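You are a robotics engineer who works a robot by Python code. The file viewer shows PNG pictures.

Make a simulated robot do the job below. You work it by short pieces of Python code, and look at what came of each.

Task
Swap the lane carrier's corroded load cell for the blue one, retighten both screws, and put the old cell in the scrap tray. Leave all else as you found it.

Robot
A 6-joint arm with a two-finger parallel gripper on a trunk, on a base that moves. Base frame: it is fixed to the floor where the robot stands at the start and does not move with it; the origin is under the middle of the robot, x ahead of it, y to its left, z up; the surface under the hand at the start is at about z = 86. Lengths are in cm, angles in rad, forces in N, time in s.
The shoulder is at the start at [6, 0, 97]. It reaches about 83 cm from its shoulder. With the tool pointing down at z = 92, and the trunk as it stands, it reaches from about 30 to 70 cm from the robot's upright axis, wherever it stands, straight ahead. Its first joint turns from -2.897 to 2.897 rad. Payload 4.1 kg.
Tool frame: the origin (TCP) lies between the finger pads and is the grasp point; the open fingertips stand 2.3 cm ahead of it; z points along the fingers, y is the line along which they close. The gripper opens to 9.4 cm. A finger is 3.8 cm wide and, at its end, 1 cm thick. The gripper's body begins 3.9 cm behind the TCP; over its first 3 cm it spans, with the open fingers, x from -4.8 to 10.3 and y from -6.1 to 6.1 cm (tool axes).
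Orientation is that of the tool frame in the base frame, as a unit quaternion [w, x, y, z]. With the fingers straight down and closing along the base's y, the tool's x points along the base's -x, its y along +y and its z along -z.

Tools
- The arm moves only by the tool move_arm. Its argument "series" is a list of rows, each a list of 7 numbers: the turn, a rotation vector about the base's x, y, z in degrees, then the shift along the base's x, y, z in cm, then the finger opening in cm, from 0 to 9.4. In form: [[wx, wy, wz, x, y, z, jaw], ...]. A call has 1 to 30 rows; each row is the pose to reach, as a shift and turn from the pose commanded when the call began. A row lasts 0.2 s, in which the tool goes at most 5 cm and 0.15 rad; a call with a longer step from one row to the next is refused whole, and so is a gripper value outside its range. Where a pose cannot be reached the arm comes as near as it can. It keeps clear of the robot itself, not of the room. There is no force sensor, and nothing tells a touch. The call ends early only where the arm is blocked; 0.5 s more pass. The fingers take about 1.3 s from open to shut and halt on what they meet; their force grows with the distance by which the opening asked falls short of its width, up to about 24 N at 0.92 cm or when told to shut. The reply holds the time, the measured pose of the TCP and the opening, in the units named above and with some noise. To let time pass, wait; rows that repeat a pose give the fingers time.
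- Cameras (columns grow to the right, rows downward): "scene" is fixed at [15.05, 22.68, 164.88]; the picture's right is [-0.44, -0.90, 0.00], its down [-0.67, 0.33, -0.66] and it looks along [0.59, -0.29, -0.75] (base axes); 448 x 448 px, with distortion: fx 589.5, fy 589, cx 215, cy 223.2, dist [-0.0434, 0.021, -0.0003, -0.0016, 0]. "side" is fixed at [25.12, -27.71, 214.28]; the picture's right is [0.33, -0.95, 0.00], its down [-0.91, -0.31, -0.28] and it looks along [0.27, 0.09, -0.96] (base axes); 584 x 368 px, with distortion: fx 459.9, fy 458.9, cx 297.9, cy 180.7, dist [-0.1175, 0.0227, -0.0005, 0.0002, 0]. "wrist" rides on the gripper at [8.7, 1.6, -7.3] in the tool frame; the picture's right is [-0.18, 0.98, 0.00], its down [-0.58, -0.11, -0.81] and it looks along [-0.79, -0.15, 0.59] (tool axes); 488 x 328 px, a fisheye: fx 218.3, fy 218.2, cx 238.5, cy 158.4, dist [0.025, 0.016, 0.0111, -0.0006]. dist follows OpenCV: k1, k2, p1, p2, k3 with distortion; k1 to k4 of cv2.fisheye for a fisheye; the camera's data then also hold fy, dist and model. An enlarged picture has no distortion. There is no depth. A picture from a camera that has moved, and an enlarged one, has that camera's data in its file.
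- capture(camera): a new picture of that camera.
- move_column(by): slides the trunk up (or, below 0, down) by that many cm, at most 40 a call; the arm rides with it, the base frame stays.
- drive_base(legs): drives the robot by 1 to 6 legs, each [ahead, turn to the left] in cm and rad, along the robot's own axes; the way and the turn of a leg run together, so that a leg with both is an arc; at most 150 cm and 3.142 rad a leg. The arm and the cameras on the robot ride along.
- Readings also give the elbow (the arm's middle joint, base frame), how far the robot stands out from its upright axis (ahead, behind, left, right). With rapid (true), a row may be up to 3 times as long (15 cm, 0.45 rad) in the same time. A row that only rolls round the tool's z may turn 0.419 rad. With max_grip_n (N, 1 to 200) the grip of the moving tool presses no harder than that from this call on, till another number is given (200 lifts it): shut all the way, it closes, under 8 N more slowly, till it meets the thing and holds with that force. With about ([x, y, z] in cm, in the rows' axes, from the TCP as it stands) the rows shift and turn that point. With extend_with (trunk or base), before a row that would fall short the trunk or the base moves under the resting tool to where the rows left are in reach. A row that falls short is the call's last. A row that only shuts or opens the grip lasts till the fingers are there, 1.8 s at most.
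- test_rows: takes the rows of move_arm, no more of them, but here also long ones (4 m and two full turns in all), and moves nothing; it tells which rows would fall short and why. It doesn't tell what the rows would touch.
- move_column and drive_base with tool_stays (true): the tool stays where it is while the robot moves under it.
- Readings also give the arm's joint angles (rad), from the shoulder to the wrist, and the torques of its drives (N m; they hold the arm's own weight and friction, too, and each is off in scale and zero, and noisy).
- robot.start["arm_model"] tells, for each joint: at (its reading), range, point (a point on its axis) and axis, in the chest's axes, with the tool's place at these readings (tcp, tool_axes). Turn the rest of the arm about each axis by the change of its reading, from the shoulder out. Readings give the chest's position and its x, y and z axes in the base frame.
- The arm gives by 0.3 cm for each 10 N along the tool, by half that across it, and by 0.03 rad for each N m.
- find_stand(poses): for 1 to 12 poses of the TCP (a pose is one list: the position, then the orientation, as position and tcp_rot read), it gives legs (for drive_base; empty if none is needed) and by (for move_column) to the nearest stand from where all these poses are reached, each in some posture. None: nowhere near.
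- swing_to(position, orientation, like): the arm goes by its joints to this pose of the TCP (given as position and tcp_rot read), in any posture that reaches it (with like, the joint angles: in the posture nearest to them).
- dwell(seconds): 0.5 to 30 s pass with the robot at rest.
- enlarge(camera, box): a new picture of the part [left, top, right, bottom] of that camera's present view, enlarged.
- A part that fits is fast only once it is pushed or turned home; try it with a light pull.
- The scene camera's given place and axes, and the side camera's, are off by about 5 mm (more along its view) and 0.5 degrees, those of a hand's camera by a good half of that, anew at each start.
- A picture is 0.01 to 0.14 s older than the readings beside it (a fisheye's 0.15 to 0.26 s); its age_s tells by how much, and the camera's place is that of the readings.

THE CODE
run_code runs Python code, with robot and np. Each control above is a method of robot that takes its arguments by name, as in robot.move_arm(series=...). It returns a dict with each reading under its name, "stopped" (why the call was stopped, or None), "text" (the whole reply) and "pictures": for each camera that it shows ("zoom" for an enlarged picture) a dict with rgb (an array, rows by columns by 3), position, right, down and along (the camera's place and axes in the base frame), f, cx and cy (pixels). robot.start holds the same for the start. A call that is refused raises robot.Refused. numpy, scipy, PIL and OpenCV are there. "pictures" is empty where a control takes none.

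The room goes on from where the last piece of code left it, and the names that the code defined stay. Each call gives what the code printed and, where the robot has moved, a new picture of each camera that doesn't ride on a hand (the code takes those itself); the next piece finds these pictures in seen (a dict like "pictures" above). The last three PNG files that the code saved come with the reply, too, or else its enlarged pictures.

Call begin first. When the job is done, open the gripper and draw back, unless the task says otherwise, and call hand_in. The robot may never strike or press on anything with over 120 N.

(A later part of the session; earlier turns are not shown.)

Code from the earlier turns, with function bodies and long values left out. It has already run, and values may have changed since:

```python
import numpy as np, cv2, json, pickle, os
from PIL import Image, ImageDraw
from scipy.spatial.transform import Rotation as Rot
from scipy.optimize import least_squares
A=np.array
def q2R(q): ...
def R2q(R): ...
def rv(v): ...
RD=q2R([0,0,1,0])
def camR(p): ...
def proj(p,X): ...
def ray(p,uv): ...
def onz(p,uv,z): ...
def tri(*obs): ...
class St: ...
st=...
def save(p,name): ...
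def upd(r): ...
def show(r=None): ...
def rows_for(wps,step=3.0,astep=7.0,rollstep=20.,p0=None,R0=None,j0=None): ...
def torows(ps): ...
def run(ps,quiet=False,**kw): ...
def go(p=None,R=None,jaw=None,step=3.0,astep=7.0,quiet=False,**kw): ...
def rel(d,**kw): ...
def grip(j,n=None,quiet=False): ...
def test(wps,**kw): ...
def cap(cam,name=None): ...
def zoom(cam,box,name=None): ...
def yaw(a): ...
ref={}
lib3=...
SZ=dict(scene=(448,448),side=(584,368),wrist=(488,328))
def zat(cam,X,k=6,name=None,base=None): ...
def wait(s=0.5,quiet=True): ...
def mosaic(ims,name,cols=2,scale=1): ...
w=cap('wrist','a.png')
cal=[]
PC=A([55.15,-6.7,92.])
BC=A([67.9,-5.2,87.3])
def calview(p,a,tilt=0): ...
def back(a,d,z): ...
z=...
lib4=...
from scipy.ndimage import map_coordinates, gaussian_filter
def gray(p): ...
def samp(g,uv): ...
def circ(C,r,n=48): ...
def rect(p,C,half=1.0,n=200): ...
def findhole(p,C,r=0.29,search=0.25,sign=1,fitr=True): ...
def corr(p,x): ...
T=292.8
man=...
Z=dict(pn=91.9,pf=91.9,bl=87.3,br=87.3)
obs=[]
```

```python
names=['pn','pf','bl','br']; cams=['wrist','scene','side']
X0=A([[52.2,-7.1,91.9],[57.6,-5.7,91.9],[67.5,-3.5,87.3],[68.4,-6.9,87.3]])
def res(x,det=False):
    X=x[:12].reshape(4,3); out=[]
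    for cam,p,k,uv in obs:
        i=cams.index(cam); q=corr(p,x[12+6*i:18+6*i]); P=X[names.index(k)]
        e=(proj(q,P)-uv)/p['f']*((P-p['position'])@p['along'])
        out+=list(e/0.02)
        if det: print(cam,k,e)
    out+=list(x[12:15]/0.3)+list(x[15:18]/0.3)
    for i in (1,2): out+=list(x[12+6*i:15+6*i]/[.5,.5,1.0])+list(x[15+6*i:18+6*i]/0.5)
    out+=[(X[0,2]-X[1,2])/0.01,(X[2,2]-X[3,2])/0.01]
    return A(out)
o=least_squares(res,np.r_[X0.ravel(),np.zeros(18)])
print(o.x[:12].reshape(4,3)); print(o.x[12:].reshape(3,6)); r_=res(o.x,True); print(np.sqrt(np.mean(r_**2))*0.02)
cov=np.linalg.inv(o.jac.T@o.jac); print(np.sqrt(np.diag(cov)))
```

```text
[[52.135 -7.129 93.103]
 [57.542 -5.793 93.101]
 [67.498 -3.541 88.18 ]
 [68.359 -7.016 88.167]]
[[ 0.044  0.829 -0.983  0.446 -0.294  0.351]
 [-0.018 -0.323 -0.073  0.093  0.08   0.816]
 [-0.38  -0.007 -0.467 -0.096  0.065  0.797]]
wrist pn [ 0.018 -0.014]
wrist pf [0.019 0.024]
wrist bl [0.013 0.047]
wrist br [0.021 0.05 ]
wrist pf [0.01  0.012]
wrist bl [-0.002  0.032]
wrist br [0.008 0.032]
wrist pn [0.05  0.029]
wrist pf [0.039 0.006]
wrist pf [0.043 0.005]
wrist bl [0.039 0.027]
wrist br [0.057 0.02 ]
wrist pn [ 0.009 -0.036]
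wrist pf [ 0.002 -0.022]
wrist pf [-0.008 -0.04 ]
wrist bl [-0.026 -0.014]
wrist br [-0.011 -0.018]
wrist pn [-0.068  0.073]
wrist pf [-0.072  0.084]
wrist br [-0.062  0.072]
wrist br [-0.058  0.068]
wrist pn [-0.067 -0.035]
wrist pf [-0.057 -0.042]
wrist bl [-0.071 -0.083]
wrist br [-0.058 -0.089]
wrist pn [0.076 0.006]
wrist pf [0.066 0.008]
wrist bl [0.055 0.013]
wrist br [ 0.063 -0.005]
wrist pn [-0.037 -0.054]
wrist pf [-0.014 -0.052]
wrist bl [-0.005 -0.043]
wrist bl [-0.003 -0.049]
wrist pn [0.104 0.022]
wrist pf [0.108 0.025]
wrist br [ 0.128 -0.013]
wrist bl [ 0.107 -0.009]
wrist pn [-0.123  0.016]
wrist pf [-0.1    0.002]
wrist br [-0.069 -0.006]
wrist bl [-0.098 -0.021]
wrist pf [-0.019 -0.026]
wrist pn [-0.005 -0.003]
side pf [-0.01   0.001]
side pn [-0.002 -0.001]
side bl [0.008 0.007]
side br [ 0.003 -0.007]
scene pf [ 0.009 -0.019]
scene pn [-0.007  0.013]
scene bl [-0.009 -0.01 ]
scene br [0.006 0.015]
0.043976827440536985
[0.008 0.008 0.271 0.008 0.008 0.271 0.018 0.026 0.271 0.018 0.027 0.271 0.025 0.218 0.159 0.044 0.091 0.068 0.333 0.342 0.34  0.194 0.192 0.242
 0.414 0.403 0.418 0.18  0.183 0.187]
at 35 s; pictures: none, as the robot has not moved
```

```python
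def bundle(obs,sp=0.05,sr=0.1,det=False):
    keys=[]
    def vk(p): return tuple(np.round(p['tp'],2))
    for cam,p,k,uv in obs:
        if cam=='wrist' and vk(p) not in keys: keys.append(vk(p))
    def res(x):
        X=x[:12].reshape(4,3); out=[]; V=x[30:].reshape(-1,6)
        for cam,p,k,uv in obs:
            i=cams.index(cam); q=corr(p,x[12+6*i:18+6*i]); P=X[names.index(k)]
            if cam=='wrist':
                v=V[keys.index(vk(p))]; P=p['tp']+rv(v[3:]).inv().apply(P-p['tp']-v[:3])
            e=(proj(q,P)-uv)/p['f']*((P-p['position'])@p['along'])
            out+=list(e/0.008)
        out+=list(x[12:15]/0.3)+list(x[15:18]/0.3)
        for i in (1,2): out+=list(x[12+6*i:15+6*i]/[.5,.5,1.0])+list(x[15+6*i:18+6*i]/0.5)
        out+=[(X[0,2]-X[1,2])/0.01,(X[2,2]-X[3,2])/0.01]
        out+=list((V/A([sp]*3+[sr]*3)).ravel())
        return A(out)
    o=least_squares(res,np.r_[X0.ravel(),np.zeros(18+6*len(keys))])
    print(o.x[:12].reshape(4,3)); print(o.x[12:30].reshape(3,6)); print('rms',np.sqrt(np.mean(o.fun[:2*len(obs)]**2))*0.008,'cost',o.cost)
    cov=np.linalg.inv(o.jac.T@o.jac); print(np.sqrt(np.diag(cov))[:30])
    if det:
        for k,v in zip(keys,o.x[30:].reshape(-1,6)): print(A(k),v)
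    return o
o=bundle(obs,det=True)
for p in cal[::2]:
    M=p['tR'].inv().as_matrix()
    print(M@(p['position']-p['tp']), M@p['along'], M@p['right'])
```

```text
[[52.122 -7.163 91.923]
 [57.543 -5.765 91.925]
 [67.466 -3.411 87.111]
 [68.362 -6.896 87.109]]
[[-0.063 -0.23  -0.415  0.045  0.15   0.014]
 [ 0.2    0.153  0.039 -0.05  -0.122  0.73 ]
 [-0.25  -0.021  0.032 -0.198  0.025  0.109]]
rms 0.0034850762246114507 cost 27.627242177385167
[0.021 0.021 0.291 0.022 0.022 0.291 0.057 0.051 0.302 0.059 0.052 0.302 0.043 0.223 0.161 0.083 0.165 0.126 0.255 0.259 0.35  0.128 0.167 0.205
 0.335 0.318 0.493 0.139 0.149 0.222]
[52.28 -7.5  98.96] [-0.01   0.004  0.019 -0.018 -0.055 -0.006]
[ 56.04  -6.21 103.14] [ 0.034  0.069 -0.041  0.049 -0.02  -0.003]
[ 51.24  -7.57 109.96] [-0.052 -0.006 -0.023 -0.037  0.052 -0.068]
[53.39 -5.48 99.97] [ 0.002 -0.093  0.063 -0.031  0.018  0.024]
[54.7  -4.84 99.99] [-0.066  0.025  0.001  0.004  0.046 -0.007]
[ 54.93  -6.67 107.86] [ 0.07   0.015  0.021  0.021 -0.074 -0.003]
[53.97 -8.38 99.86] [ 0.022 -0.017 -0.078  0.009  0.014  0.11 ]
[ 55.69  -8.63 100.08] [-0.106  0.011  0.023  0.022  0.04   0.022]
[ 55.24  -6.68 107.93] [ 0.078  0.009 -0.026 -0.013 -0.042 -0.074]
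[ 56.06  -7.19 102.99] [ 0.031 -0.018  0.043 -0.017 -0.001  0.017]
[ 8.775  1.575 -7.252] [-0.793 -0.149  0.591] [-0.186  0.983 -0.001]
[ 8.979  1.546 -7.302] [-0.793 -0.15   0.591] [-0.185  0.983  0.001]
[ 8.765  1.613 -7.352] [-0.793 -0.149  0.591] [-0.185  0.983 -0.   ]
[ 8.895  1.655 -7.213] [-0.793 -0.149  0.591] [-0.185  0.983 -0.001]
[ 8.783  1.535 -7.249] [-0.792 -0.149  0.592] [-0.184  0.983  0.001]
[ 8.771  1.542 -7.299] [-0.792 -0.15   0.592] [-0.184  0.983  0.003]
[ 8.682  1.56  -7.623] [-0.791 -0.148  0.594] [-0.185  0.983 -0.001]
[ 8.789  1.584 -7.245] [-0.792 -0.148  0.593] [-0.184  0.983 -0.001]
[ 8.613  1.775 -7.355] [-0.792 -0.149  0.593] [-0.184  0.983  0.   ]
[ 8.569  1.635 -7.251] [-0.793 -0.148  0.592] [-0.184  0.983 -0.001]
at 35 s; pictures: none, as the robot has not moved
```

```python
for p in cal:
    M=p['tR'].inv().as_matrix()
    print(p['tp'],p['position'],p['base']['position'],M@(p['position']-p['tp']))
MT=np.mean([p['tR'].inv().as_matrix()@camR(p) for p in cal],0); u,s,vt=np.linalg.svd(MT); MT=u@vt; print(MT.T)
PT=A([8.76,1.6,-7.3])
def viaTCP(p):
    q=dict(p); Rt=camR(p)@MT.T; q['position']=p['tp']+Rt@PT; return q
obs2=[(c,viaTCP(p) if c=='wrist' else p,k,uv) for c,p,k,uv in obs]
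o2=bundle(obs2,det=True)
for i in range(6):
    wait(0.5); w=cap('wrist'); print(st.mp,w['position'],st.mR.inv().apply(w['position']-st.mp),st.r['chest position'],st.r['robot x, y, heading'])
```

```text
[52.28 -7.5  98.96] [ 43.41  -8.24 106.23] [ 43.41  -8.24 106.23] [ 8.775  1.575 -7.252]
[52.28 -7.5  98.96] [ 43.41  -8.24 106.23] [ 43.41  -8.24 106.23] [ 8.775  1.575 -7.252]
[ 56.04  -6.21 103.14] [ 46.98  -7.03 110.46] [ 46.98  -7.03 110.46] [ 8.979  1.546 -7.302]
[ 56.04  -6.21 103.14] [ 46.98  -7.03 110.46] [ 46.98  -7.03 110.46] [ 8.979  1.546 -7.302]
[ 51.24  -7.57 109.96] [ 42.37  -8.27 117.33] [ 42.37  -8.27 117.33] [ 8.765  1.613 -7.352]
[ 51.24  -7.57 109.96] [ 42.37  -8.27 117.33] [ 42.37  -8.27 117.33] [ 8.765  1.613 -7.352]
[53.39 -5.48 99.97] [ 46.54   0.41 107.2 ] [ 46.54   0.41 107.2 ] [ 8.895  1.655 -7.213]
[53.39 -5.48 99.97] [ 46.54   0.41 107.2 ] [ 46.54   0.41 107.2 ] [ 8.895  1.655 -7.213]
[54.7  -4.84 99.99] [ 53.91   4.04 107.24] [ 53.91   4.04 107.24] [ 8.783  1.535 -7.249]
[54.7  -4.84 99.99] [ 53.91   4.04 107.24] [ 53.91   4.04 107.24] [ 8.783  1.535 -7.249]
[ 54.93  -6.67 107.86] [ 54.15   2.2  115.16] [ 54.15   2.2  115.16] [ 8.771  1.542 -7.299]
[ 54.93  -6.67 107.86] [ 54.15   2.2  115.16] [ 54.15   2.2  115.16] [ 8.771  1.542 -7.299]
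[53.97 -8.38 99.86] [ 48.27 -15.15 107.45] [ 48.27 -15.15 107.45] [ 8.682  1.56  -7.623]
[53.97 -8.38 99.86] [ 48.27 -15.15 107.45] [ 48.27 -15.15 107.45] [ 8.682  1.56  -7.623]
[ 55.69  -8.63 100.08] [ 56.43 -17.55 107.3 ] [ 56.43 -17.55 107.3 ] [ 8.789  1.584 -7.245]
[ 55.69  -8.63 100.08] [ 56.43 -17.55 107.3 ] [ 56.43 -17.55 107.3 ] [ 8.789  1.584 -7.245]
[ 55.24  -6.68 107.93] [ 55.75 -15.48 115.26] [ 55.75 -15.48 115.26] [ 8.613  1.775 -7.355]
[ 55.24  -6.68 107.93] [ 55.75 -15.48 115.26] [ 55.75 -15.48 115.26] [ 8.613  1.775 -7.355]
[ 56.06  -7.19 102.99] [ 62.69 -12.9  110.21] [ 62.69 -12.9  110.21] [ 8.569  1.635 -7.251]
[[-0.185  0.983  0.   ]
 [-0.582 -0.109 -0.806]
 [-0.792 -0.149  0.592]]
[[52.201 -7.179 91.926]
 [57.621 -5.785 91.926]
 [67.536 -3.441 87.124]
 [68.43  -6.923 87.123]]
[[-0.061 -0.227 -0.397 -0.006  0.101  0.03 ]
 [ 0.137  0.146  0.153 -0.018 -0.086  0.745]
 [-0.24  -0.063  0.134 -0.191  0.037  0.144]]
rms 0.0033767563806780484 cost 29.70454171226618
[0.021 0.021 0.291 0.022 0.022 0.291 0.057 0.051 0.302 0.059 0.052 0.302 0.043 0.223 0.161 0.083 0.165 0.126 0.255 0.259 0.35  0.128 0.167 0.205
 0.335 0.318 0.492 0.139 0.149 0.223]
[52.28 -7.5  98.96] [ 0.035 -0.034 -0.013 -0.03  -0.013  0.01 ]
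[ 56.04  -6.21 103.14] [-0.092 -0.045 -0.048 -0.004 -0.002  0.023]
[ 51.24  -7.57 109.96] [ 0.002  0.001 -0.003 -0.028  0.045 -0.058]
[53.39 -5.48 99.97] [-0.012  0.015 -0.012  0.021  0.039  0.026]
[54.7  -4.84 99.99] [-0.045  0.042 -0.048  0.009  0.044 -0.013]
[ 54.93  -6.67 107.86] [ 0.083  0.024  0.012  0.031 -0.083  0.005]
[53.97 -8.38 99.86] [ 0.146  0.033  0.12   0.056 -0.105  0.027]
[ 55.69  -8.63 100.08] [-0.027 -0.052 -0.049 -0.023  0.022  0.024]
[ 55.24  -6.68 107.93] [-0.039  0.034  0.019  0.011  0.027 -0.062]
[ 56.06  -7.19 102.99] [-0.049 -0.02   0.022 -0.013  0.034  0.027]
[ 56.06  -7.19 103.  ] [ 62.68 -12.9  110.21] [ 8.561  1.64  -7.241] [-0.05, -0.1, 96.93] [0.06, 0.22, 0.0]
[ 56.06  -7.19 103.  ] [ 62.69 -12.9  110.21] [ 8.569  1.635 -7.241] [-0.05, -0.1, 96.93] [0.06, 0.22, 0.0]
[ 56.06  -7.19 103.  ] [ 62.69 -12.9  110.21] [ 8.569  1.635 -7.241] [-0.05, -0.1, 96.93] [0.06, 0.22, 0.0]
[ 56.06  -7.19 102.99] [ 62.69 -12.9  110.21] [ 8.569  1.635 -7.251] [-0.05, -0.1, 96.93] [0.06, 0.22, 0.0]
[ 56.06  -7.19 103.  ] [ 62.69 -12.9  110.21] [ 8.569  1.635 -7.241] [-0.05, -0.1, 96.93] [0.06, 0.22, 0.0]
[ 56.06  -7.19 103.  ] [ 62.69 -12.9  110.21] [ 8.569  1.635 -7.241] [-0.05, -0.1, 96.93] [0.06, 0.22, 0.0]
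at 38 s; pictures: scene, side
```

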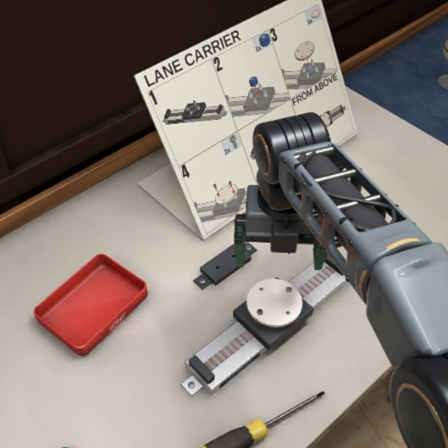

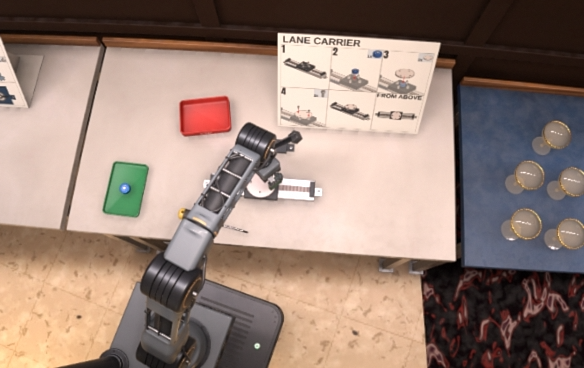

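```python
lib5=r'''
AM=robot.start['arm_model']
def fk(r):
    q=A(r['joint angles'])-A(AM['at']); p=A(AM['tcp'],float); M=A(AM['tool_axes'],float).T
    u,s,vt=np.linalg.svd(M); R=Rot.from_matrix(u@vt)
    for i in range(6,-1,-1):
        ax=A(AM['axis'][i],float)
        if np.linalg.norm(ax)<.5: continue
        Q=Rot.from_rotvec(ax/np.linalg.norm(ax)*q[i]); c=A(AM['point'][i],float)
        p=c+Q.apply(p-c); R=Q*R
    C=A(r['chest axes'],float).T; u,s,vt=np.linalg.svd(C); C=Rot.from_matrix(u@vt)
    return A(r['chest position'])+C.apply(p), C*R
'''
open('lib5.py','w').write(lib5); exec(lib5)
poses=[(15,3,99),(15,-1,103),(15,4,110),(-30,2,100),(-75,2,100),(-75,0,108),(60,2,100),(105,2,100),(105,0,108),(150,1,103)]
keys=[]
for p in cal:
    if tuple(p['tp']) not in keys: keys.append(tuple(p['tp']))
info={}
for k,ps in zip(keys,poses):
    r=[l for l in st.log if tuple(l['position'])==k][0]
    f,Rf=fk(r); c=A(back(*ps)); p=[p for p in cal if tuple(p['tp'])==k][0]
    Rt=Rot.from_matrix(camR(p)@MT.T); pc=p['position']-Rt.apply(PT)
    info[k]=dict(cmd=(c,yaw(ps[0])),fk=(f,Rf),cam=(pc,Rt),rd=(A(k),q2R(r['tcp_rot'])))
    print('rd',(A(k)-c).round(2),'fk',(f-c).round(2),'cam',(pc-c).round(2),'| rot fk',np.degrees((Rf*yaw(ps[0]).inv()).as_rotvec()).round(2),'cam',np.degrees((Rt*yaw(ps[0]).inv()).as_rotvec()).round(2), r['chest position'])
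def via(p,a,b):
    q=dict(p); I=info[tuple(p['tp'])]; R=I[b][1]; q['position']=I[a][0]+R.apply(PT); q['right'],q['down'],q['along']=(R.as_matrix()@MT).T; return q
for a,b in [('cmd','cmd'),('fk','fk'),('fk','cam')]:
    print(a,b); bundle([(c,via(p,a,b) if c=='wrist' else p,k,uv) for c,p,k,uv in obs],det=True)
```

```text
rd [ 0.03 -0.02 -0.04] fk [ 0.03 -0.19 -0.2 ] cam [ 0.03 -0.05 -0.08] | rot fk [-0.08  0.15 -0.06] cam [ 0.03  0.07 -0.1 ] [-0.05, -0.1, 96.93]
rd [-0.08  0.23  0.14] fk [-0.18  0.07  0.03] cam [-0.26  0.11  0.15] | rot fk [-0.11  0.04 -0.08] cam [-0.06  0.03 -0.08] [-0.05, -0.1, 96.93]
rd [-0.05  0.17 -0.04] fk [-0.13  0.02 -0.15] cam [-0.05  0.18  0.02] | rot fk [-0.09  0.15 -0.1 ] cam [-0.    0.05 -0.06] [-0.05, -0.1, 96.93]
rd [-0.03  0.22 -0.03] fk [-0.11  0.17 -0.07] cam [-0.11  0.33 -0.1 ] | rot fk [-0.14  0.21  0.2 ] cam [-0.16  0.18  0.05] [-0.05, -0.1, 96.93]
rd [ 0.07 -0.07 -0.01] fk [-0.03 -0.12 -0.13] cam [ 0.   -0.07 -0.06] | rot fk [-0.01 -0.09 -0.12] cam [ 0.01 -0.12 -0.09] [-0.05, -0.1, 96.93]
rd [-0.22  0.03 -0.14] fk [-0.2  -0.01 -0.25] cam [-0.29  0.03 -0.14] | rot fk [-0.01 -0.03 -0.06] cam [ 0.02  0.   -0.09] [-0.05, -0.1, 96.93]
rd [-0.18  0.05 -0.14] fk [-0.09 -0.08 -0.13] cam [-0.12  0.09  0.16] | rot fk [0.   0.02 0.1 ] cam [ 0.03 -0.06  0.15] [-0.05, -0.1, 96.93]
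rd [0.02 0.   0.08] fk [-0.03 -0.13 -0.01] cam [ 0.04 -0.03  0.02] | rot fk [ 0.1  -0.05 -0.12] cam [ 0.11  0.06 -0.04] [-0.05, -0.1, 96.93]
rd [ 0.09  0.02 -0.07] fk [ 0.03 -0.01 -0.15] cam [-0.12  0.11 -0.03] | rot fk [ 0.11 -0.05 -0.1 ] cam [ 0.09  0.02 -0.03] [-0.05, -0.1, 96.93]
rd [ 0.04  0.01 -0.01] fk [-0.05 -0.01 -0.07] cam [-0.15  0.07 -0.05] | rot fk [0.03 0.25 0.11] cam [0.01 0.29 0.01] [-0.05, -0.1, 96.93]
cmd cmd
[[52.221 -7.246 91.859]
 [57.658 -5.841 91.857]
 [67.624 -3.473 87.02 ]
 [68.524 -6.97  87.022]]
[[-0.045 -0.274 -0.428  0.014  0.105  0.007]
 [ 0.248  0.119 -0.111 -0.016 -0.161  0.684]
 [-0.203  0.051 -0.261 -0.138  0.067  0.071]]
rms 0.0037977477100943386 cost 42.321898287985505
[0.021 0.021 0.291 0.022 0.022 0.291 0.057 0.051 0.303 0.059 0.052 0.303 0.043 0.223 0.161 0.083 0.165 0.126 0.256 0.259 0.35  0.128 0.167 0.205
 0.335 0.318 0.493 0.139 0.148 0.222]
[52.28 -7.5  98.96] [ 0.097 -0.134 -0.03  -0.058  0.055 -0.021]
[ 56.04  -6.21 103.14] [-0.105  0.089  0.065  0.059 -0.066 -0.023]
[ 51.24  -7.57 109.96] [-0.005  0.069 -0.004  0.025  0.064 -0.071]
[53.39 -5.48 99.97] [-0.009  0.105 -0.052  0.075  0.14   0.099]
[54.7  -4.84 99.99] [ 0.035 -0.081 -0.021 -0.054 -0.043 -0.041]
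[ 54.93  -6.67 107.86] [-0.087 -0.    -0.028 -0.     0.027 -0.052]
[53.97 -8.38 99.86] [ 0.021  0.01   0.02   0.095 -0.098  0.207]
[ 55.69  -8.63 100.08] [ 0.023 -0.06   0.023 -0.022 -0.014 -0.024]
[ 55.24  -6.68 107.93] [ 0.066  0.044 -0.018  0.028 -0.035 -0.065]
[ 56.06  -7.19 102.99] [-0.034 -0.042  0.046 -0.037  0.054 -0.001]
fk fk
[[52.159 -7.266 91.93 ]
 [57.572 -5.866 91.928]
 [67.479 -3.514 87.132]
 [68.376 -6.992 87.132]]
[[-0.04  -0.178 -0.433 -0.075  0.168  0.012]
 [ 0.274  0.198  0.2    0.003 -0.12   0.676]
 [-0.221  0.005  0.209 -0.184  0.053  0.062]]
rms 0.003262037285862452 cost 19.34815709096833
[0.021 0.021 0.291 0.022 0.022 0.291 0.057 0.051 0.302 0.059 0.052 0.302 0.043 0.223 0.161 0.083 0.165 0.126 0.255 0.259 0.35  0.128 0.167 0.205
 0.335 0.318 0.493 0.14  0.149 0.223]
[52.28 -7.5  98.96] [ 0.008  0.017  0.041  0.013 -0.077 -0.014]
[ 56.04  -6.21 103.14] [-0.034 -0.003 -0.033  0.018  0.014  0.03 ]
[ 51.24  -7.57 109.96] [ 0.037  0.03   0.013  0.017 -0.008 -0.015]
[53.39 -5.48 99.97] [-0.009 -0.036 -0.047 -0.042  0.072 -0.101]
[54.7  -4.84 99.99] [-0.03   0.018 -0.01   0.021  0.037  0.033]
[ 54.93  -6.67 107.86] [-0.016  0.008  0.038  0.032 -0.015  0.001]
[53.97 -8.38 99.86] [ 0.037  0.038  0.058  0.064 -0.093  0.075]
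[ 55.69  -8.63 100.08] [ 0.005 -0.005 -0.05  -0.015  0.053  0.052]
[ 55.24  -6.68 107.93] [-0.012 -0.015 -0.    -0.05   0.003 -0.031]
[ 56.06  -7.19 102.99] [ 0.017 -0.052 -0.007 -0.044  0.002 -0.013]
fk cam
[[52.158 -7.263 91.906]
 [57.571 -5.865 91.905]
 [67.474 -3.512 87.11 ]
 [68.371 -6.99  87.109]]
[[-0.037 -0.176 -0.416 -0.006  0.146 -0.008]
 [ 0.265  0.177  0.218 -0.019 -0.112  0.693]
 [-0.178 -0.02   0.24  -0.199  0.033  0.073]]
rms 0.003245334328691071 cost 16.89620915833005
[0.021 0.021 0.29  0.022 0.022 0.291 0.056 0.051 0.302 0.059 0.052 0.302 0.043 0.223 0.161 0.083 0.165 0.126 0.255 0.259 0.35  0.128 0.167 0.205
 0.335 0.318 0.492 0.14  0.149 0.223]
[52.28 -7.5  98.96] [ 0.003  0.014  0.035 -0.01  -0.052  0.008]
[ 56.04  -6.21 103.14] [-0.038 -0.004 -0.028  0.019 -0.016  0.021]
[ 51.24  -7.57 109.96] [ 0.033  0.023  0.005 -0.009  0.034 -0.058]
[53.39 -5.48 99.97] [-0.014 -0.026 -0.038 -0.002  0.068  0.013]
[54.7  -4.84 99.99] [-0.029  0.013 -0.016 -0.007  0.032 -0.009]
[ 54.93  -6.67 107.86] [-0.005 -0.     0.039  0.007 -0.043 -0.005]
[53.97 -8.38 99.86] [ 0.03   0.044  0.053  0.059 -0.049  0.058]
[ 55.69  -8.63 100.08] [ 0.014 -0.009 -0.043 -0.     0.02   0.022]
[ 55.24  -6.68 107.93] [-0.005 -0.005  0.001 -0.023  0.    -0.057]
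[ 56.06  -7.19 102.99] [ 0.012 -0.05  -0.005 -0.039 -0.009  0.021]
at 38 s; pictures: none, as the robot has not moved
```

```python
lib6=r'''
def upd(r):
    st.r=r; st.mp,st.mR=fk(r); st.log.append({k:v for k,v in r.items() if k not in('pictures','text')})
def show(r=None):
    r=r or st.r
    print('t',r['t'],'fk',st.mp.round(2),'err',(st.mp-st.p).round(2),'rerr',np.degrees((st.mR*st.R.inv()).as_rotvec()).round(2),'open',r['opening'],'stop',r['stopped'],'| tq',r['joint torques'])
def nominal(p):
    q=dict(p)
    Rc=Rot.from_matrix(camR(p)@MT.T); R=Rot.from_rotvec(0.6*(Rc*st.mR.inv()).as_rotvec())*st.mR
    q['tp']=st.mp.copy(); q['tR']=R
    q['position']=st.mp+R.apply(PT); q['right'],q['down'],q['along']=(R.as_matrix()@MT).T
    return q
def fix(p,cam):
    if cam=='wrist': p=nominal(p)
    q=corr(p,CAL[cam]); q['nom']={a:b for a,b in p.items() if a!='rgb'}; q['cam']=cam
    q.setdefault('tp',st.mp.copy()); q.setdefault('tR',st.mR); return q
def cap(cam,name=None):
    p=fix(robot.capture(camera=cam)['pictures'][cam],cam)
    if name: save(p,name)
    return p
def zoom(cam,box,name=None):
    p=fix(robot.enlarge(camera=cam,box=[float(b) for b in box])['pictures']['zoom'],cam)
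    if name: save(p,name)
    return p
def zat(cam,X,k=6,name=None,base=None):
    base=base or (cap(cam) if cam=='wrist' else corr(ref[cam],CAL[cam]))
    W,H=SZ[cam]; uv=proj(base,X); w,h=W/k,H/k
    if cam=='wrist': h=w
    l=np.clip(uv[0]-w/2,0,W-w); t=np.clip(uv[1]-h/2,0,H-h)
    return zoom(cam,[l,t,l+w,t+h],name)
'''
open('lib6.py','w').write(lib6); exec(lib6)
CAL=dict(wrist=A([-0.037,-0.176,-0.416,-0.006,0.146,-0.008]),scene=A([0.265,0.177,0.218,-0.019,-0.112,0.693]),side=A([-0.178,-0.02,0.24,-0.199,0.033,0.073]))
LM=dict(pn=A([52.158,-7.263,91.906]),pf=A([57.571,-5.865,91.905]),bl=A([67.474,-3.512,87.11]),br=A([68.371,-6.99,87.109]))
obs3=[]
for c,p,k,uv in obs:
    if c=='wrist':
        q=via(p,'fk','cam'); q['tp']=info[tuple(p['tp'])]['fk'][0]; obs3.append((c,q,k,uv))
    else: obs3.append((c,p,k,uv))
PC=(LM['pn']+LM['pf'])/2
def calview2(R,ahead=10,xo=-2):
    p=PC-R.apply([xo,0,ahead])
    go(p,R,quiet=True); wait(0.6); w=cap('wrist'); ims=[]
    for X,kk,ks in((PC,4,('pn','pf')),(BC,5,('bl','br'))):
        uv=proj(w,X)
        if 10<uv[0]<478 and 10<uv[1]<175:
            z=zat('wrist',X,kk,base=w); ims.append(z)
            for k in ks:
                u=proj(z,LM[k])
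                if u.min()<20 or u.max()>468: continue
                c,r,s=findhole(z,LM[k],r=0.285,search=0.3)
                print(k,(c-LM[k]).round(3),round(r,3),round(s,2))
                if s>0.62 and abs(r-0.285)<0.02: obs3.append(('wrist',z['nom'],k,proj(z,c)))
    print(st.mp,st.r['joint angles']); return ims
go([55,-7,106],yaw(15),quiet=True)
ims=[]
for R in [rv([0,0,15])*rv([0,25,0])*RD, rv([0,0,15])*rv([0,-25,0])*RD, rv([0,0,15])*rv([30,0,0])*RD, rv([0,0,15])*rv([-30,0,0])*RD,rv([0,0,15])*rv([0,-12,0])*RD]:
    ims+=calview2(R,ahead=12)
mosaic(ims,'a.png',cols=5,scale=0.5)
o=bundle(obs3,sp=0.035,sr=0.05,det=True)
```

```text
pn [-0.002  0.007  0.   ] 0.286 0.7
pf [-0.005  0.025  0.   ] 0.288 0.76
bl [-0.015  0.015  0.   ] 0.296 0.72
br [-0.008  0.023  0.   ] 0.291 0.73
[ 57.821  -5.913 103.54 ] [0.066, 0.834, 0.0, 0.714, -0.148, 2.0, -0.365]
pn [0.118 0.032 0.   ] 0.288 0.79
pf [0.159 0.042 0.   ] 0.281 0.58
bl [0.158 0.049 0.   ] 0.283 0.58
br [0.187 0.039 0.   ] 0.271 0.61
[ 48.198  -8.438 101.863] [0.286, 0.017, 0.0, 1.967, 0.314, 0.801, -0.723]
pn [ 0.029 -0.012  0.   ] 0.289 0.86
pf [ 0.022 -0.018  0.   ] 0.284 0.72
bl [ 0.004 -0.042  0.   ] 0.283 0.7
br [ 0.008 -0.029  0.   ] 0.279 0.72
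[ 54.398 -13.016 102.228] [0.4, 0.63, 0.0, 1.121, 0.41, 1.719, -0.672]
pn [-0.063  0.058  0.   ] 0.284 0.87
pf [-0.08   0.045  0.   ] 0.279 0.7
bl [-0.069  0.043  0.   ] 0.278 0.7
br [-0.073  0.057  0.   ] 0.275 0.69
[ 51.383  -1.31  102.184] [-0.169, 0.243, 0.0, 1.7, -0.565, 1.203, 0.115]
pn [ 0.064 -0.002  0.   ] 0.292 0.74
pf [0.089 0.003 0.   ] 0.285 0.69
bl [0.12  0.012 0.   ] 0.282 0.68
br [ 0.117 -0.002  0.   ] 0.279 0.68
[ 50.541  -7.828 103.24 ] [0.208, 0.164, 0.0, 1.71, 0.106, 1.08, -0.51]
[[52.161 -7.268 91.904]
 [57.571 -5.858 91.903]
 [67.473 -3.485 87.099]
 [68.377 -6.96  87.098]]
[[-0.065 -0.172 -0.415  0.023  0.246 -0.079]
 [ 0.366  0.178  0.204 -0.029 -0.194  0.59 ]
 [-0.165 -0.018  0.265 -0.188  0.026 -0.052]]
rms 0.003349400585432365 cost 32.982065145193936
[0.014 0.013 0.039 0.015 0.013 0.04  0.039 0.024 0.045 0.041 0.023 0.045 0.022 0.043 0.061 0.044 0.07  0.054 0.215 0.209 0.285 0.118 0.125 0.145
 0.32  0.309 0.407 0.135 0.141 0.128]
[52.28 -7.66 98.8 ] [ 0.01   0.016  0.04  -0.001 -0.048  0.004]
[ 55.93  -6.37 103.03] [-0.033  0.008 -0.019  0.012 -0.01   0.017]
[ 51.16  -7.72 109.85] [ 0.039  0.022  0.005 -0.009  0.009 -0.046]
[53.31 -5.53 99.93] [-0.009 -0.026 -0.037 -0.001  0.05   0.011]
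[54.6  -4.89 99.87] [-0.024  0.006 -0.019 -0.002  0.025  0.004]
[ 54.95  -6.71 107.75] [ 0.009 -0.006  0.038 -0.001 -0.033 -0.002]
[54.06 -8.52 99.87] [ 0.033  0.054  0.058  0.044 -0.045  0.048]
[55.64 -8.76 99.99] [ 0.011 -0.001 -0.042 -0.002  0.015  0.008]
[ 55.18  -6.71 107.85] [-0.007  0.001  0.005 -0.017  0.009 -0.047]
[ 55.97  -7.21 102.93] [ 0.004 -0.05  -0.008 -0.02  -0.002  0.008]
[ 57.82  -5.91 103.54] [ 0.009 -0.011  0.014 -0.001 -0.022 -0.026]
[ 48.2   -8.44 101.86] [-0.037 -0.016 -0.049 -0.008  0.02  -0.001]
[ 54.4  -13.02 102.23] [-0.017  0.01   0.006  0.02  -0.004  0.024]
[ 51.38  -1.31 102.18] [ 0.032 -0.015  0.049 -0.023 -0.012 -0.001]
[ 50.54  -7.83 103.24] [-0.015  0.01  -0.041 -0.004  0.047  0.008]
at 54 s; pictures: scene, side, a.png
```

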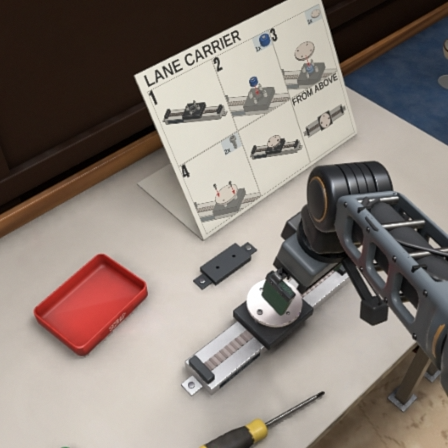

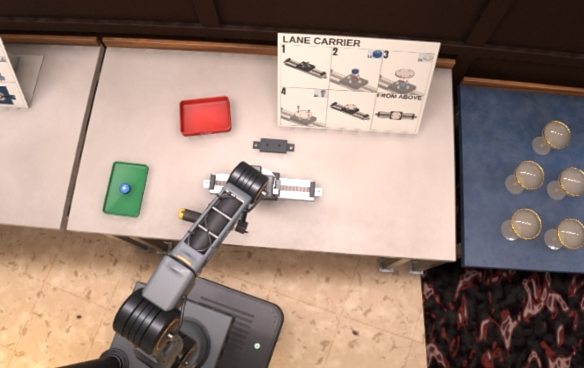

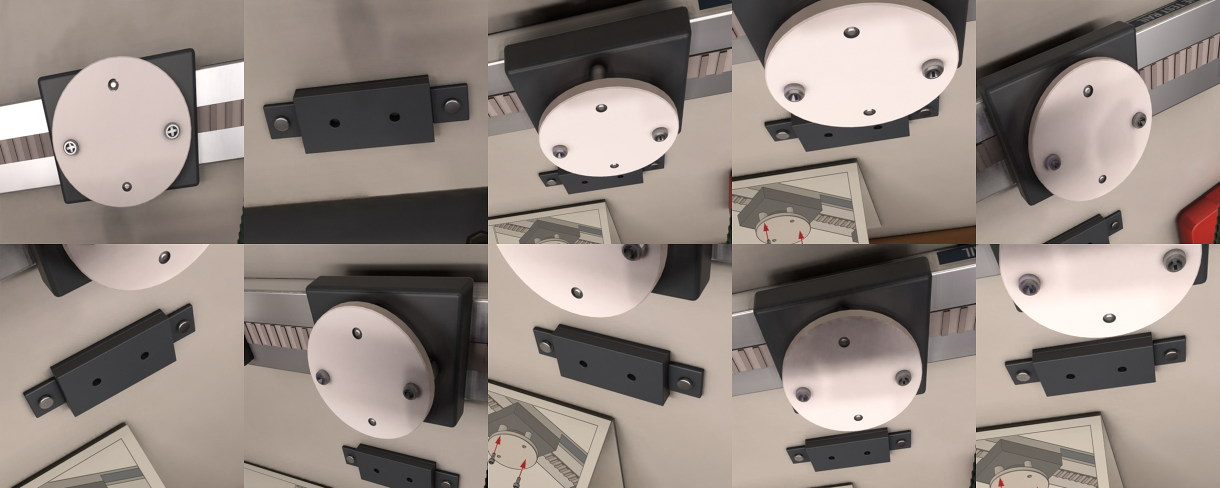

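```python
for i,c in enumerate(cams): CAL[c]=o.x[12+6*i:18+6*i].copy()
for i,k in enumerate(names): LM[k]=o.x[3*i:3*i+3].copy()
PC=(LM['pn']+LM['pf'])/2; U=(LM['pf']-LM['pn']); U[2]=0; print(np.linalg.norm(U)); U/=np.linalg.norm(U); V=A([-U[1],U[0],0]); TH=np.degrees(np.arctan2(U[1],U[0])); print(PC,TH)
def draw(p,curves,scale=2,crop=None):
    im=cv2.resize(p['rgb'],None,fx=scale,fy=scale,interpolation=cv2.INTER_CUBIC)
    cols=[(255,0,0),(0,255,0),(0,120,255),(255,255,0),(255,0,255),(0,255,255)]
    for i,c in enumerate(curves):
        for uv in np.atleast_2d(proj(p,c)):
            u,v=(uv+.5)*scale-.5
            if 0<=u<im.shape[1]-1 and 0<=v<im.shape[0]-1: im[int(round(v)),int(round(u))]=cols[i%6]
    if crop is not None:
        u,v=((proj(p,crop[0])+.5)*scale).astype(int); h=crop[1]
        im=np.pad(im,((h,h),(h,h),(0,0)))[max(v,0):max(v,0)+2*h,max(u,0):max(u,0)+2*h]
    return im
def pvcorr(z):
    # refine a wrist view by the two pin holes (shift only)
    d=[findhole(z,LM[k],r=0.288,search=0.15)[0]-LM[k] for k in('pn','pf')]
    q=dict(z); q['position']=z['position']-np.mean(d,0); return q
vs=[pvcorr(corr(z['nom'],CAL['wrist'])) for z in (ims[0],ims[2],ims[4],ims[6])]+[corr(ref['scene_plate'],CAL['scene']),corr(ref['side_plate'],CAL['side'])]
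SL=PC+3*V; SR=PC-3*V
out=[]
for S_ in (SL,SR):
    for v in vs:
        out.append(draw(v,[circ(S_,0.45,60),circ(S_+[0,0,.4],0.36,60),[S_+[0,0,.4]]],scale=5,crop=(S_+[0,0,.2],120)))
mosaic(out,'a.png',cols=6)
mosaic([draw(v,[circ(PC,4,200),circ(PC-[0,0,.4],4,200)],scale=1.5) for v in vs[1:5]],'b.png')
print(SL,SR)
```

```text
5.591127005149517
[54.866 -6.563 91.904] 14.613016410215241
Traceback (most recent call last):
  File "code18", line 20, in <module>
    vs=[pvcorr(corr(z['nom'],CAL['wrist'])) for z in (ims[0],ims[2],ims[4],ims[6])]+[corr(ref['scene_plate'],CAL['scene']),corr(ref['side_plate'],CAL['side'])]
        ~~~~~~^^^^^^^^^^^^^^^^^^^^^^^^^^^^^
  File "code18", line 18, in pvcorr
    d=[findhole(z,LM[k],r=0.288,search=0.15)[0]-LM[k] for k in('pn','pf')]
       ~~~~~~~~^^^^^^^^^^^^^^^^^^^^^^^^^^^^^
KeyError: 'rgb'
at 54 s; pictures: none, as the robot has not moved
```

```python
vs=[pvcorr(corr(dict(z['nom'],rgb=z['rgb']),CAL['wrist'])) for z in (ims[0],ims[2],ims[4],ims[6])]+[corr(ref['scene_plate'],CAL['scene']),corr(ref['side_plate'],CAL['side'])]
SL=PC+3*V; SR=PC-3*V
out=[]
for S_ in (SL,SR):
    for v in vs:
        out.append(draw(v,[circ(S_,0.45,60),circ(S_+[0,0,.4],0.36,60),[S_+[0,0,.4]]],scale=5,crop=(S_+[0,0,.2],120)))
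mosaic(out,'a.png',cols=6)
mosaic([draw(v,[circ(PC,4,200),circ(PC-[0,0,.4],4,200)],scale=1.5) for v in vs[1:5]],'b.png')
print(SL,SR)
```

```text
[54.109 -3.66  91.904] [55.623 -9.466 91.904]
at 54 s; pictures: a.png, b.png
```

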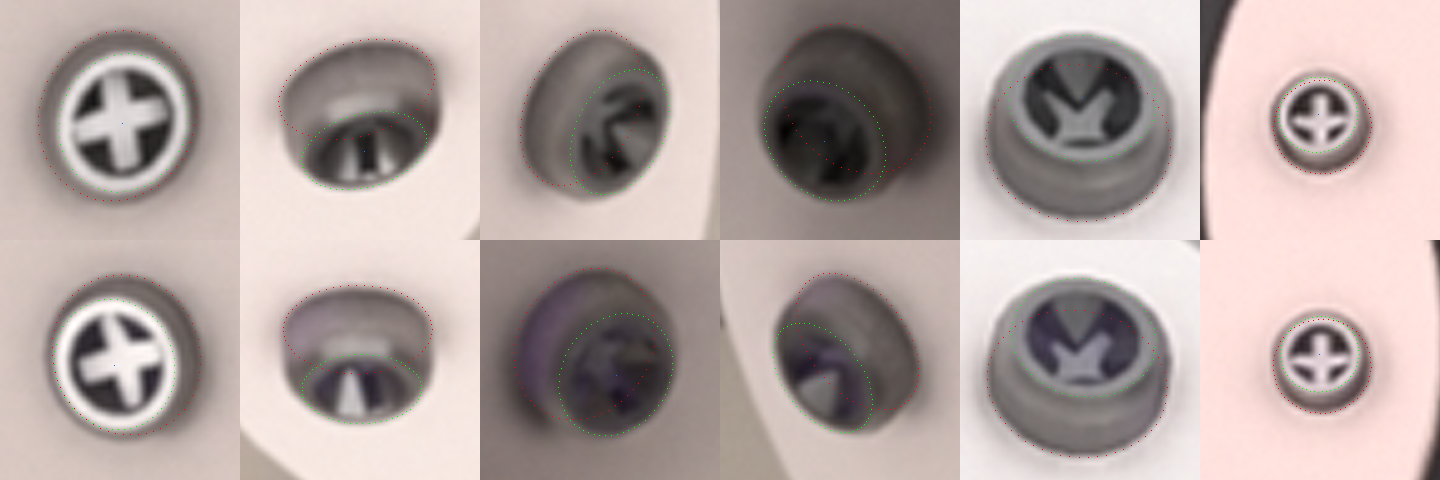

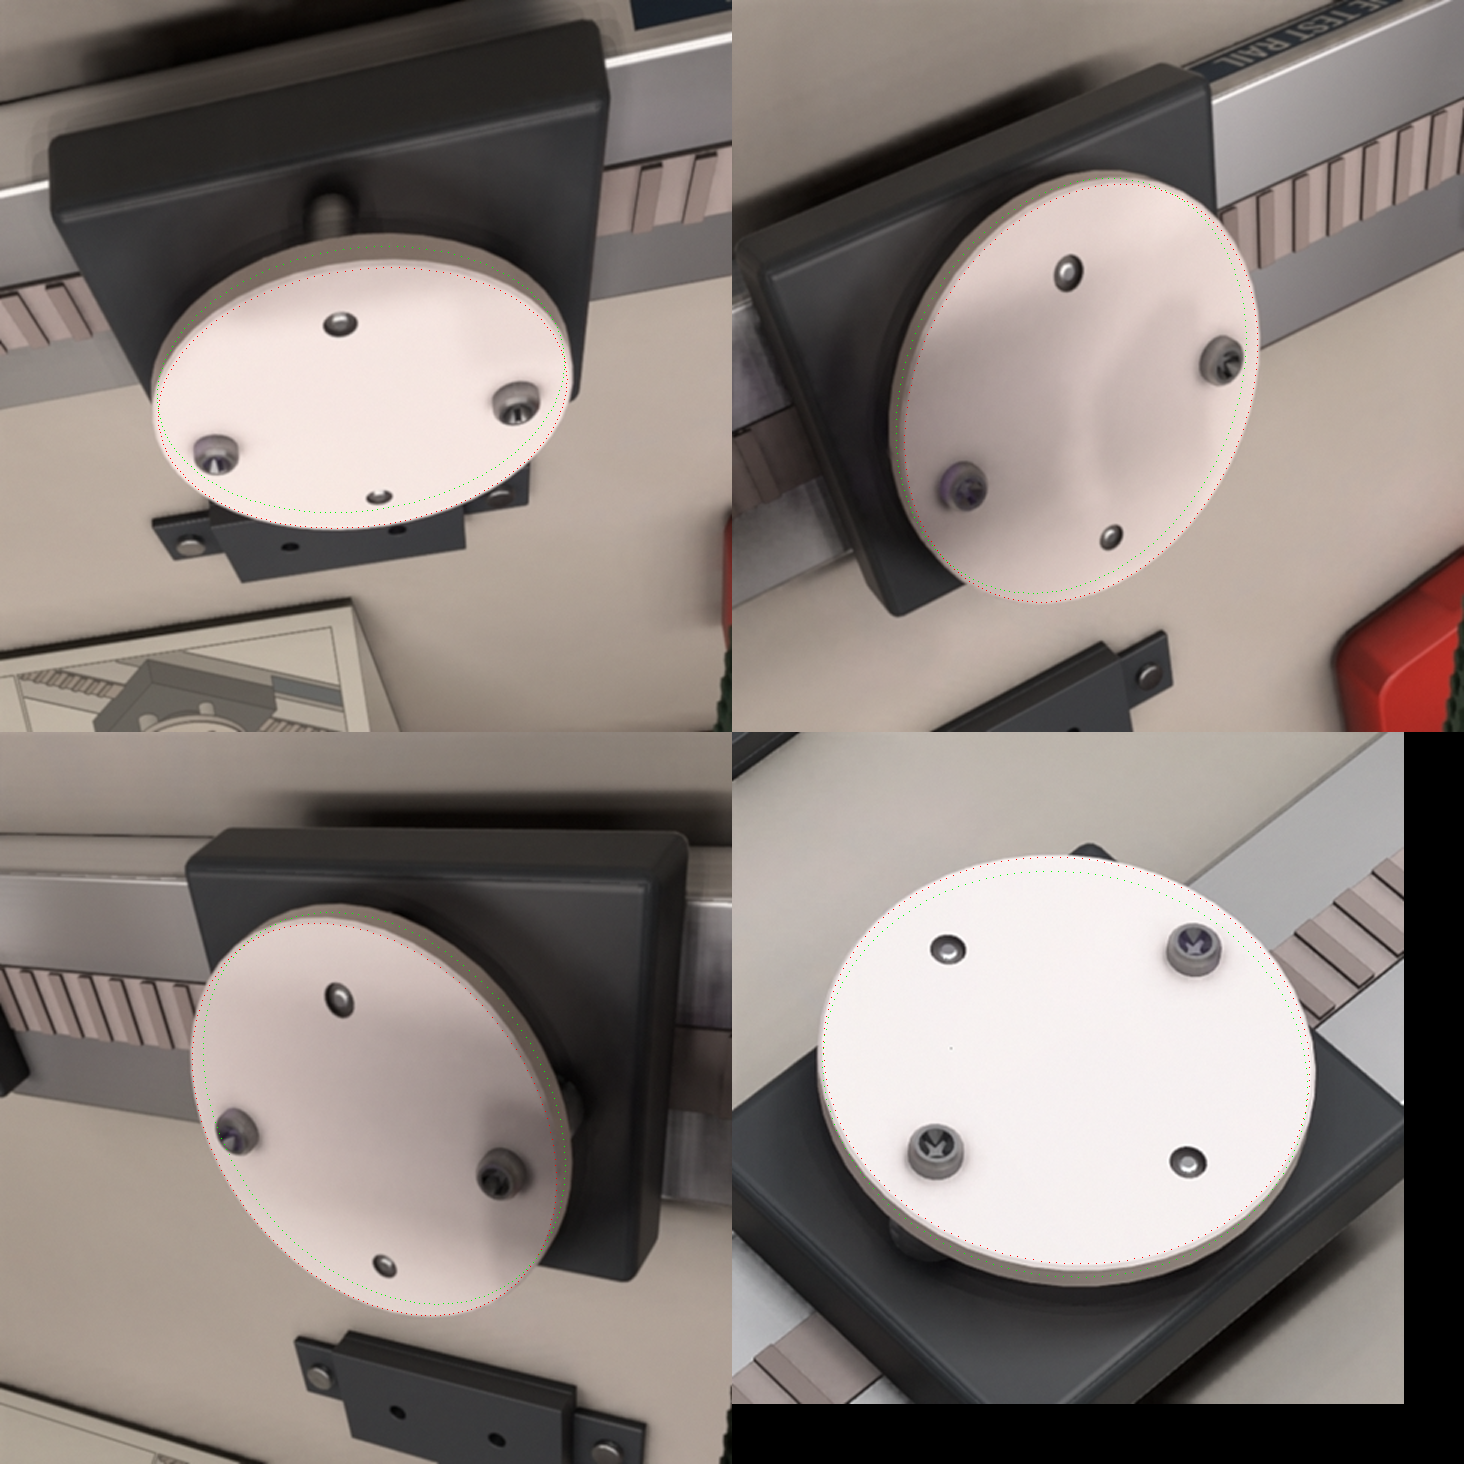

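```python
go([48,-4,106],yaw(15),quiet=True)
go([40,2,104],yaw(3),quiet=True); wait()
dv=[]
H=A([40.5,8.5,87.6]); TP=A([41.4,-6,86.5])
w=cap('wrist'); dv+= [zat('wrist',H,3,base=w),zat('wrist',TP,5,base=w)]
go([40,8,102],yaw(93),quiet=True); wait(); w=cap('wrist'); dv+=[zat('wrist',H,3,base=w)]
go([40.5,0,102],yaw(93),quiet=True); wait(); w=cap('wrist'); dv+=[zat('wrist',H,3,base=w)]
go([41,-7,100],yaw(93),quiet=True); wait(); w=cap('wrist'); dv+=[zat('wrist',TP,6,base=w)]
go([35,7,98],yaw(3),quiet=True); wait(); w=cap('wrist'); dv+=[zat('wrist',H,3,base=w)]
mosaic(dv,'a.png',cols=3)
```

```text
at 67 s; pictures: scene, side, a.png
```

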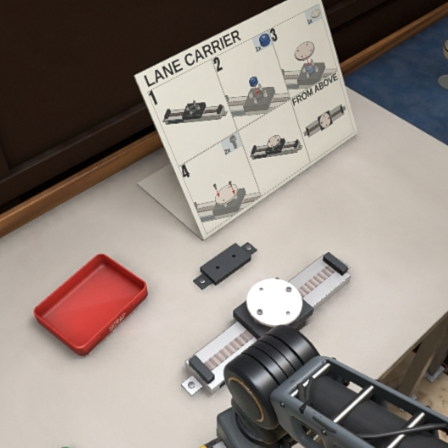

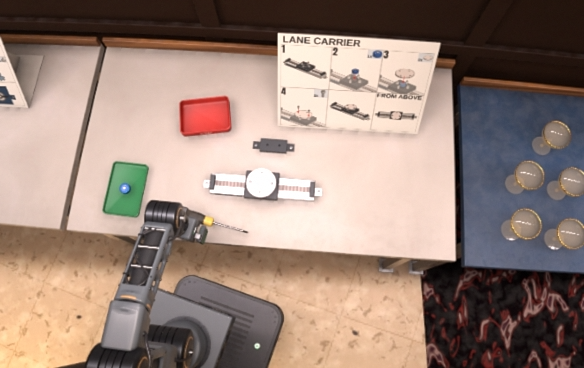

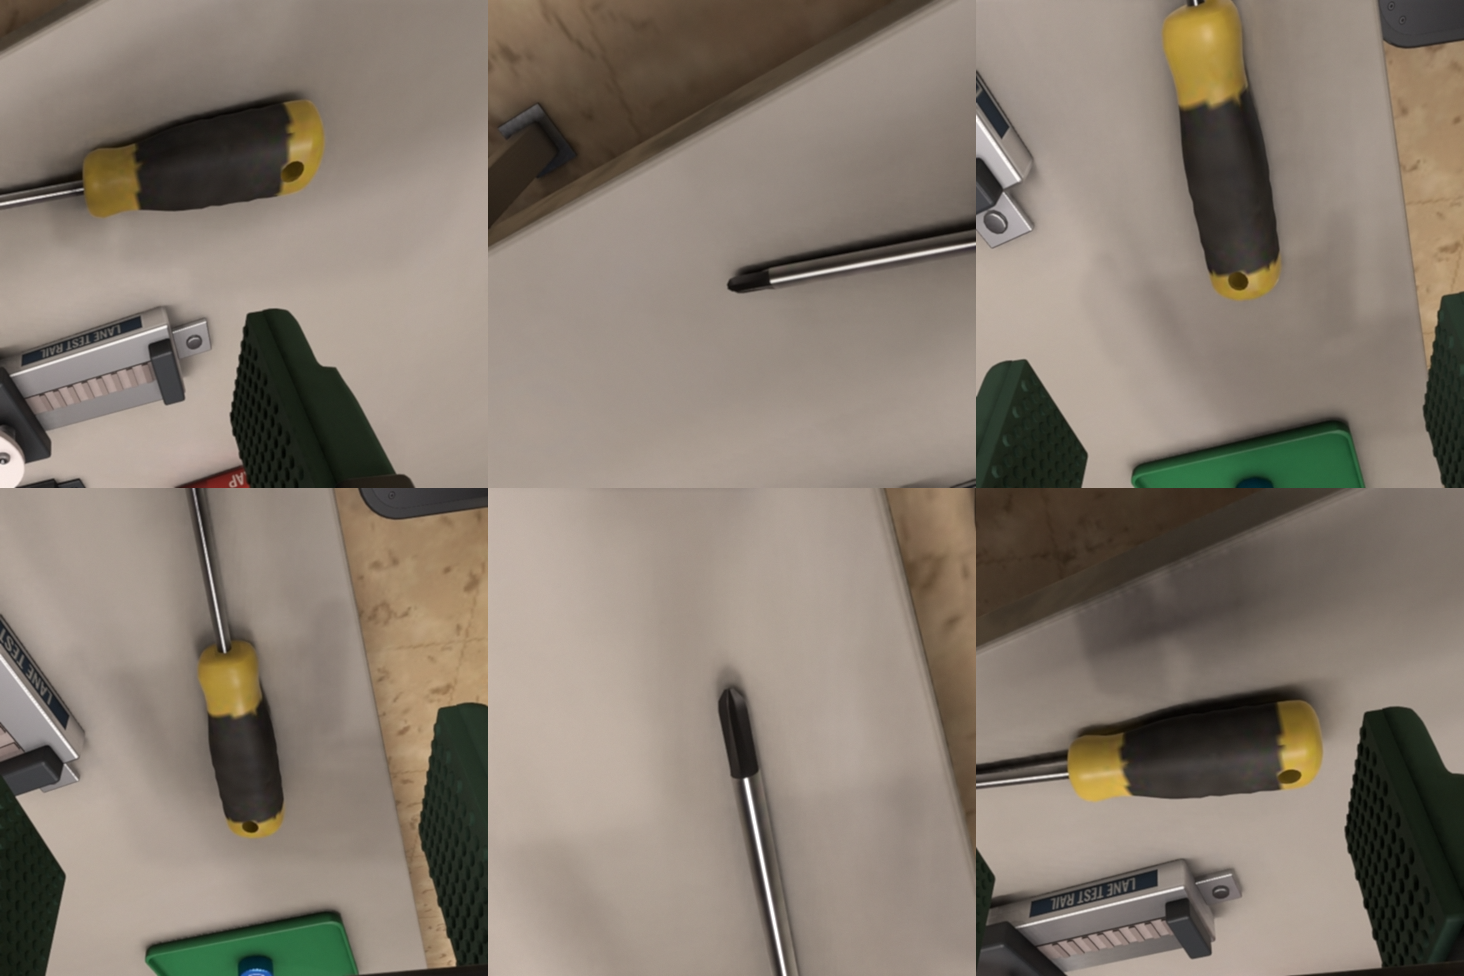

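```python
sct=corr(ref['scene_tip'],CAL['scene']); sdd=corr(ref['side_drv'],CAL['side'])
tip,e=tri((dv[1],(239.5,285.5)),(dv[4],(242.5,199.5)),(sct,(413,163)),(sdd,(501,253.5))); print('tip',tip,e)
# shaft centre-line points in each view
L=[(dv[1],(280,279)),(dv[1],(485,239.5)),(dv[4],(256.5,290)),(dv[4],(298,486)),(dv[3],(196.5,2)),(dv[3],(223,160)),(dv[0],(2,200)),(dv[0],(82,188)),(dv[5],(2,289)),(dv[5],(90,280)),(sct,(360,190)),(sct,(70,356)),(sdd,(470,246)),(sdd,(296,199))]
def f(x):
    d=A([x[0],1,x[1]]); d/=np.linalg.norm(d); P=tip+[x[2],0,x[3]]; o=[]
    for p,uv in L:
        n=np.cross(ray(p,uv),d); n/=np.linalg.norm(n); o.append(n@(P-p['position']))
    return o+[x[2],x[3]]
oo=least_squares(f,[0,0.1,0,0]); print(oo.x,oo.fun)
ax=A([oo.x[0],1,oo.x[1]]); ax/=np.linalg.norm(ax); tip0=tip+[oo.x[2],0,oo.x[3]]; ax0=ax.copy(); print(tip0,ax0)
def axial_view(p,tip,ax,s0=-1,s1=22,hw=2.5,res=60):
    # picture resampled on the plane through the axis that faces the camera
    n=np.cross(ax,p['position']-tip); n/=np.linalg.norm(n)
    s=np.arange(s0*res,s1*res)/res; t=np.arange(-hw*res,hw*res)/res
    X=tip+s[None,:,None]*ax+t[:,None,None]*n
    uv=proj(p,X.reshape(-1,3)).reshape(len(t),len(s),2).astype(np.float32)
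    im=cv2.remap(p['rgb'],uv[...,0],uv[...,1],cv2.INTER_CUBIC)
    im[int(hw*res),::4]=(255,0,0)
    for k in range(int(np.ceil(s0)),int(s1)): im[::6,int((k-s0)*res)]=(0,255,0) if k%5 else (0,0,255)
    for k in(-2,-1,1,2):
        if abs(k)<hw: im[int((hw+k)*res),::8]=(255,255,0)
    return im
mosaic([axial_view(p,tip0,ax0) for p in (dv[0],dv[5],sdd,dv[2])],'a.png',cols=1)
mosaic([axial_view(p,tip0,ax0,-0.5,3,0.6,300) for p in (dv[1],dv[4],sct,sdd)],'b.png',cols=1)
```

```text
tip [41.297 -7.28  86.399] [0.018, 0.014, 0.044, 0.054]
[-0.067  0.045  0.002 -0.012] [-0.03  -0.033 -0.069 -0.019  0.142  0.003  0.027 -0.113  0.118  0.023 -0.044 -0.062  0.003  0.066  0.002 -0.012]
[41.299 -7.28  86.387] [-0.067  0.997  0.045]
at 67 s; pictures: a.png, b.png
```

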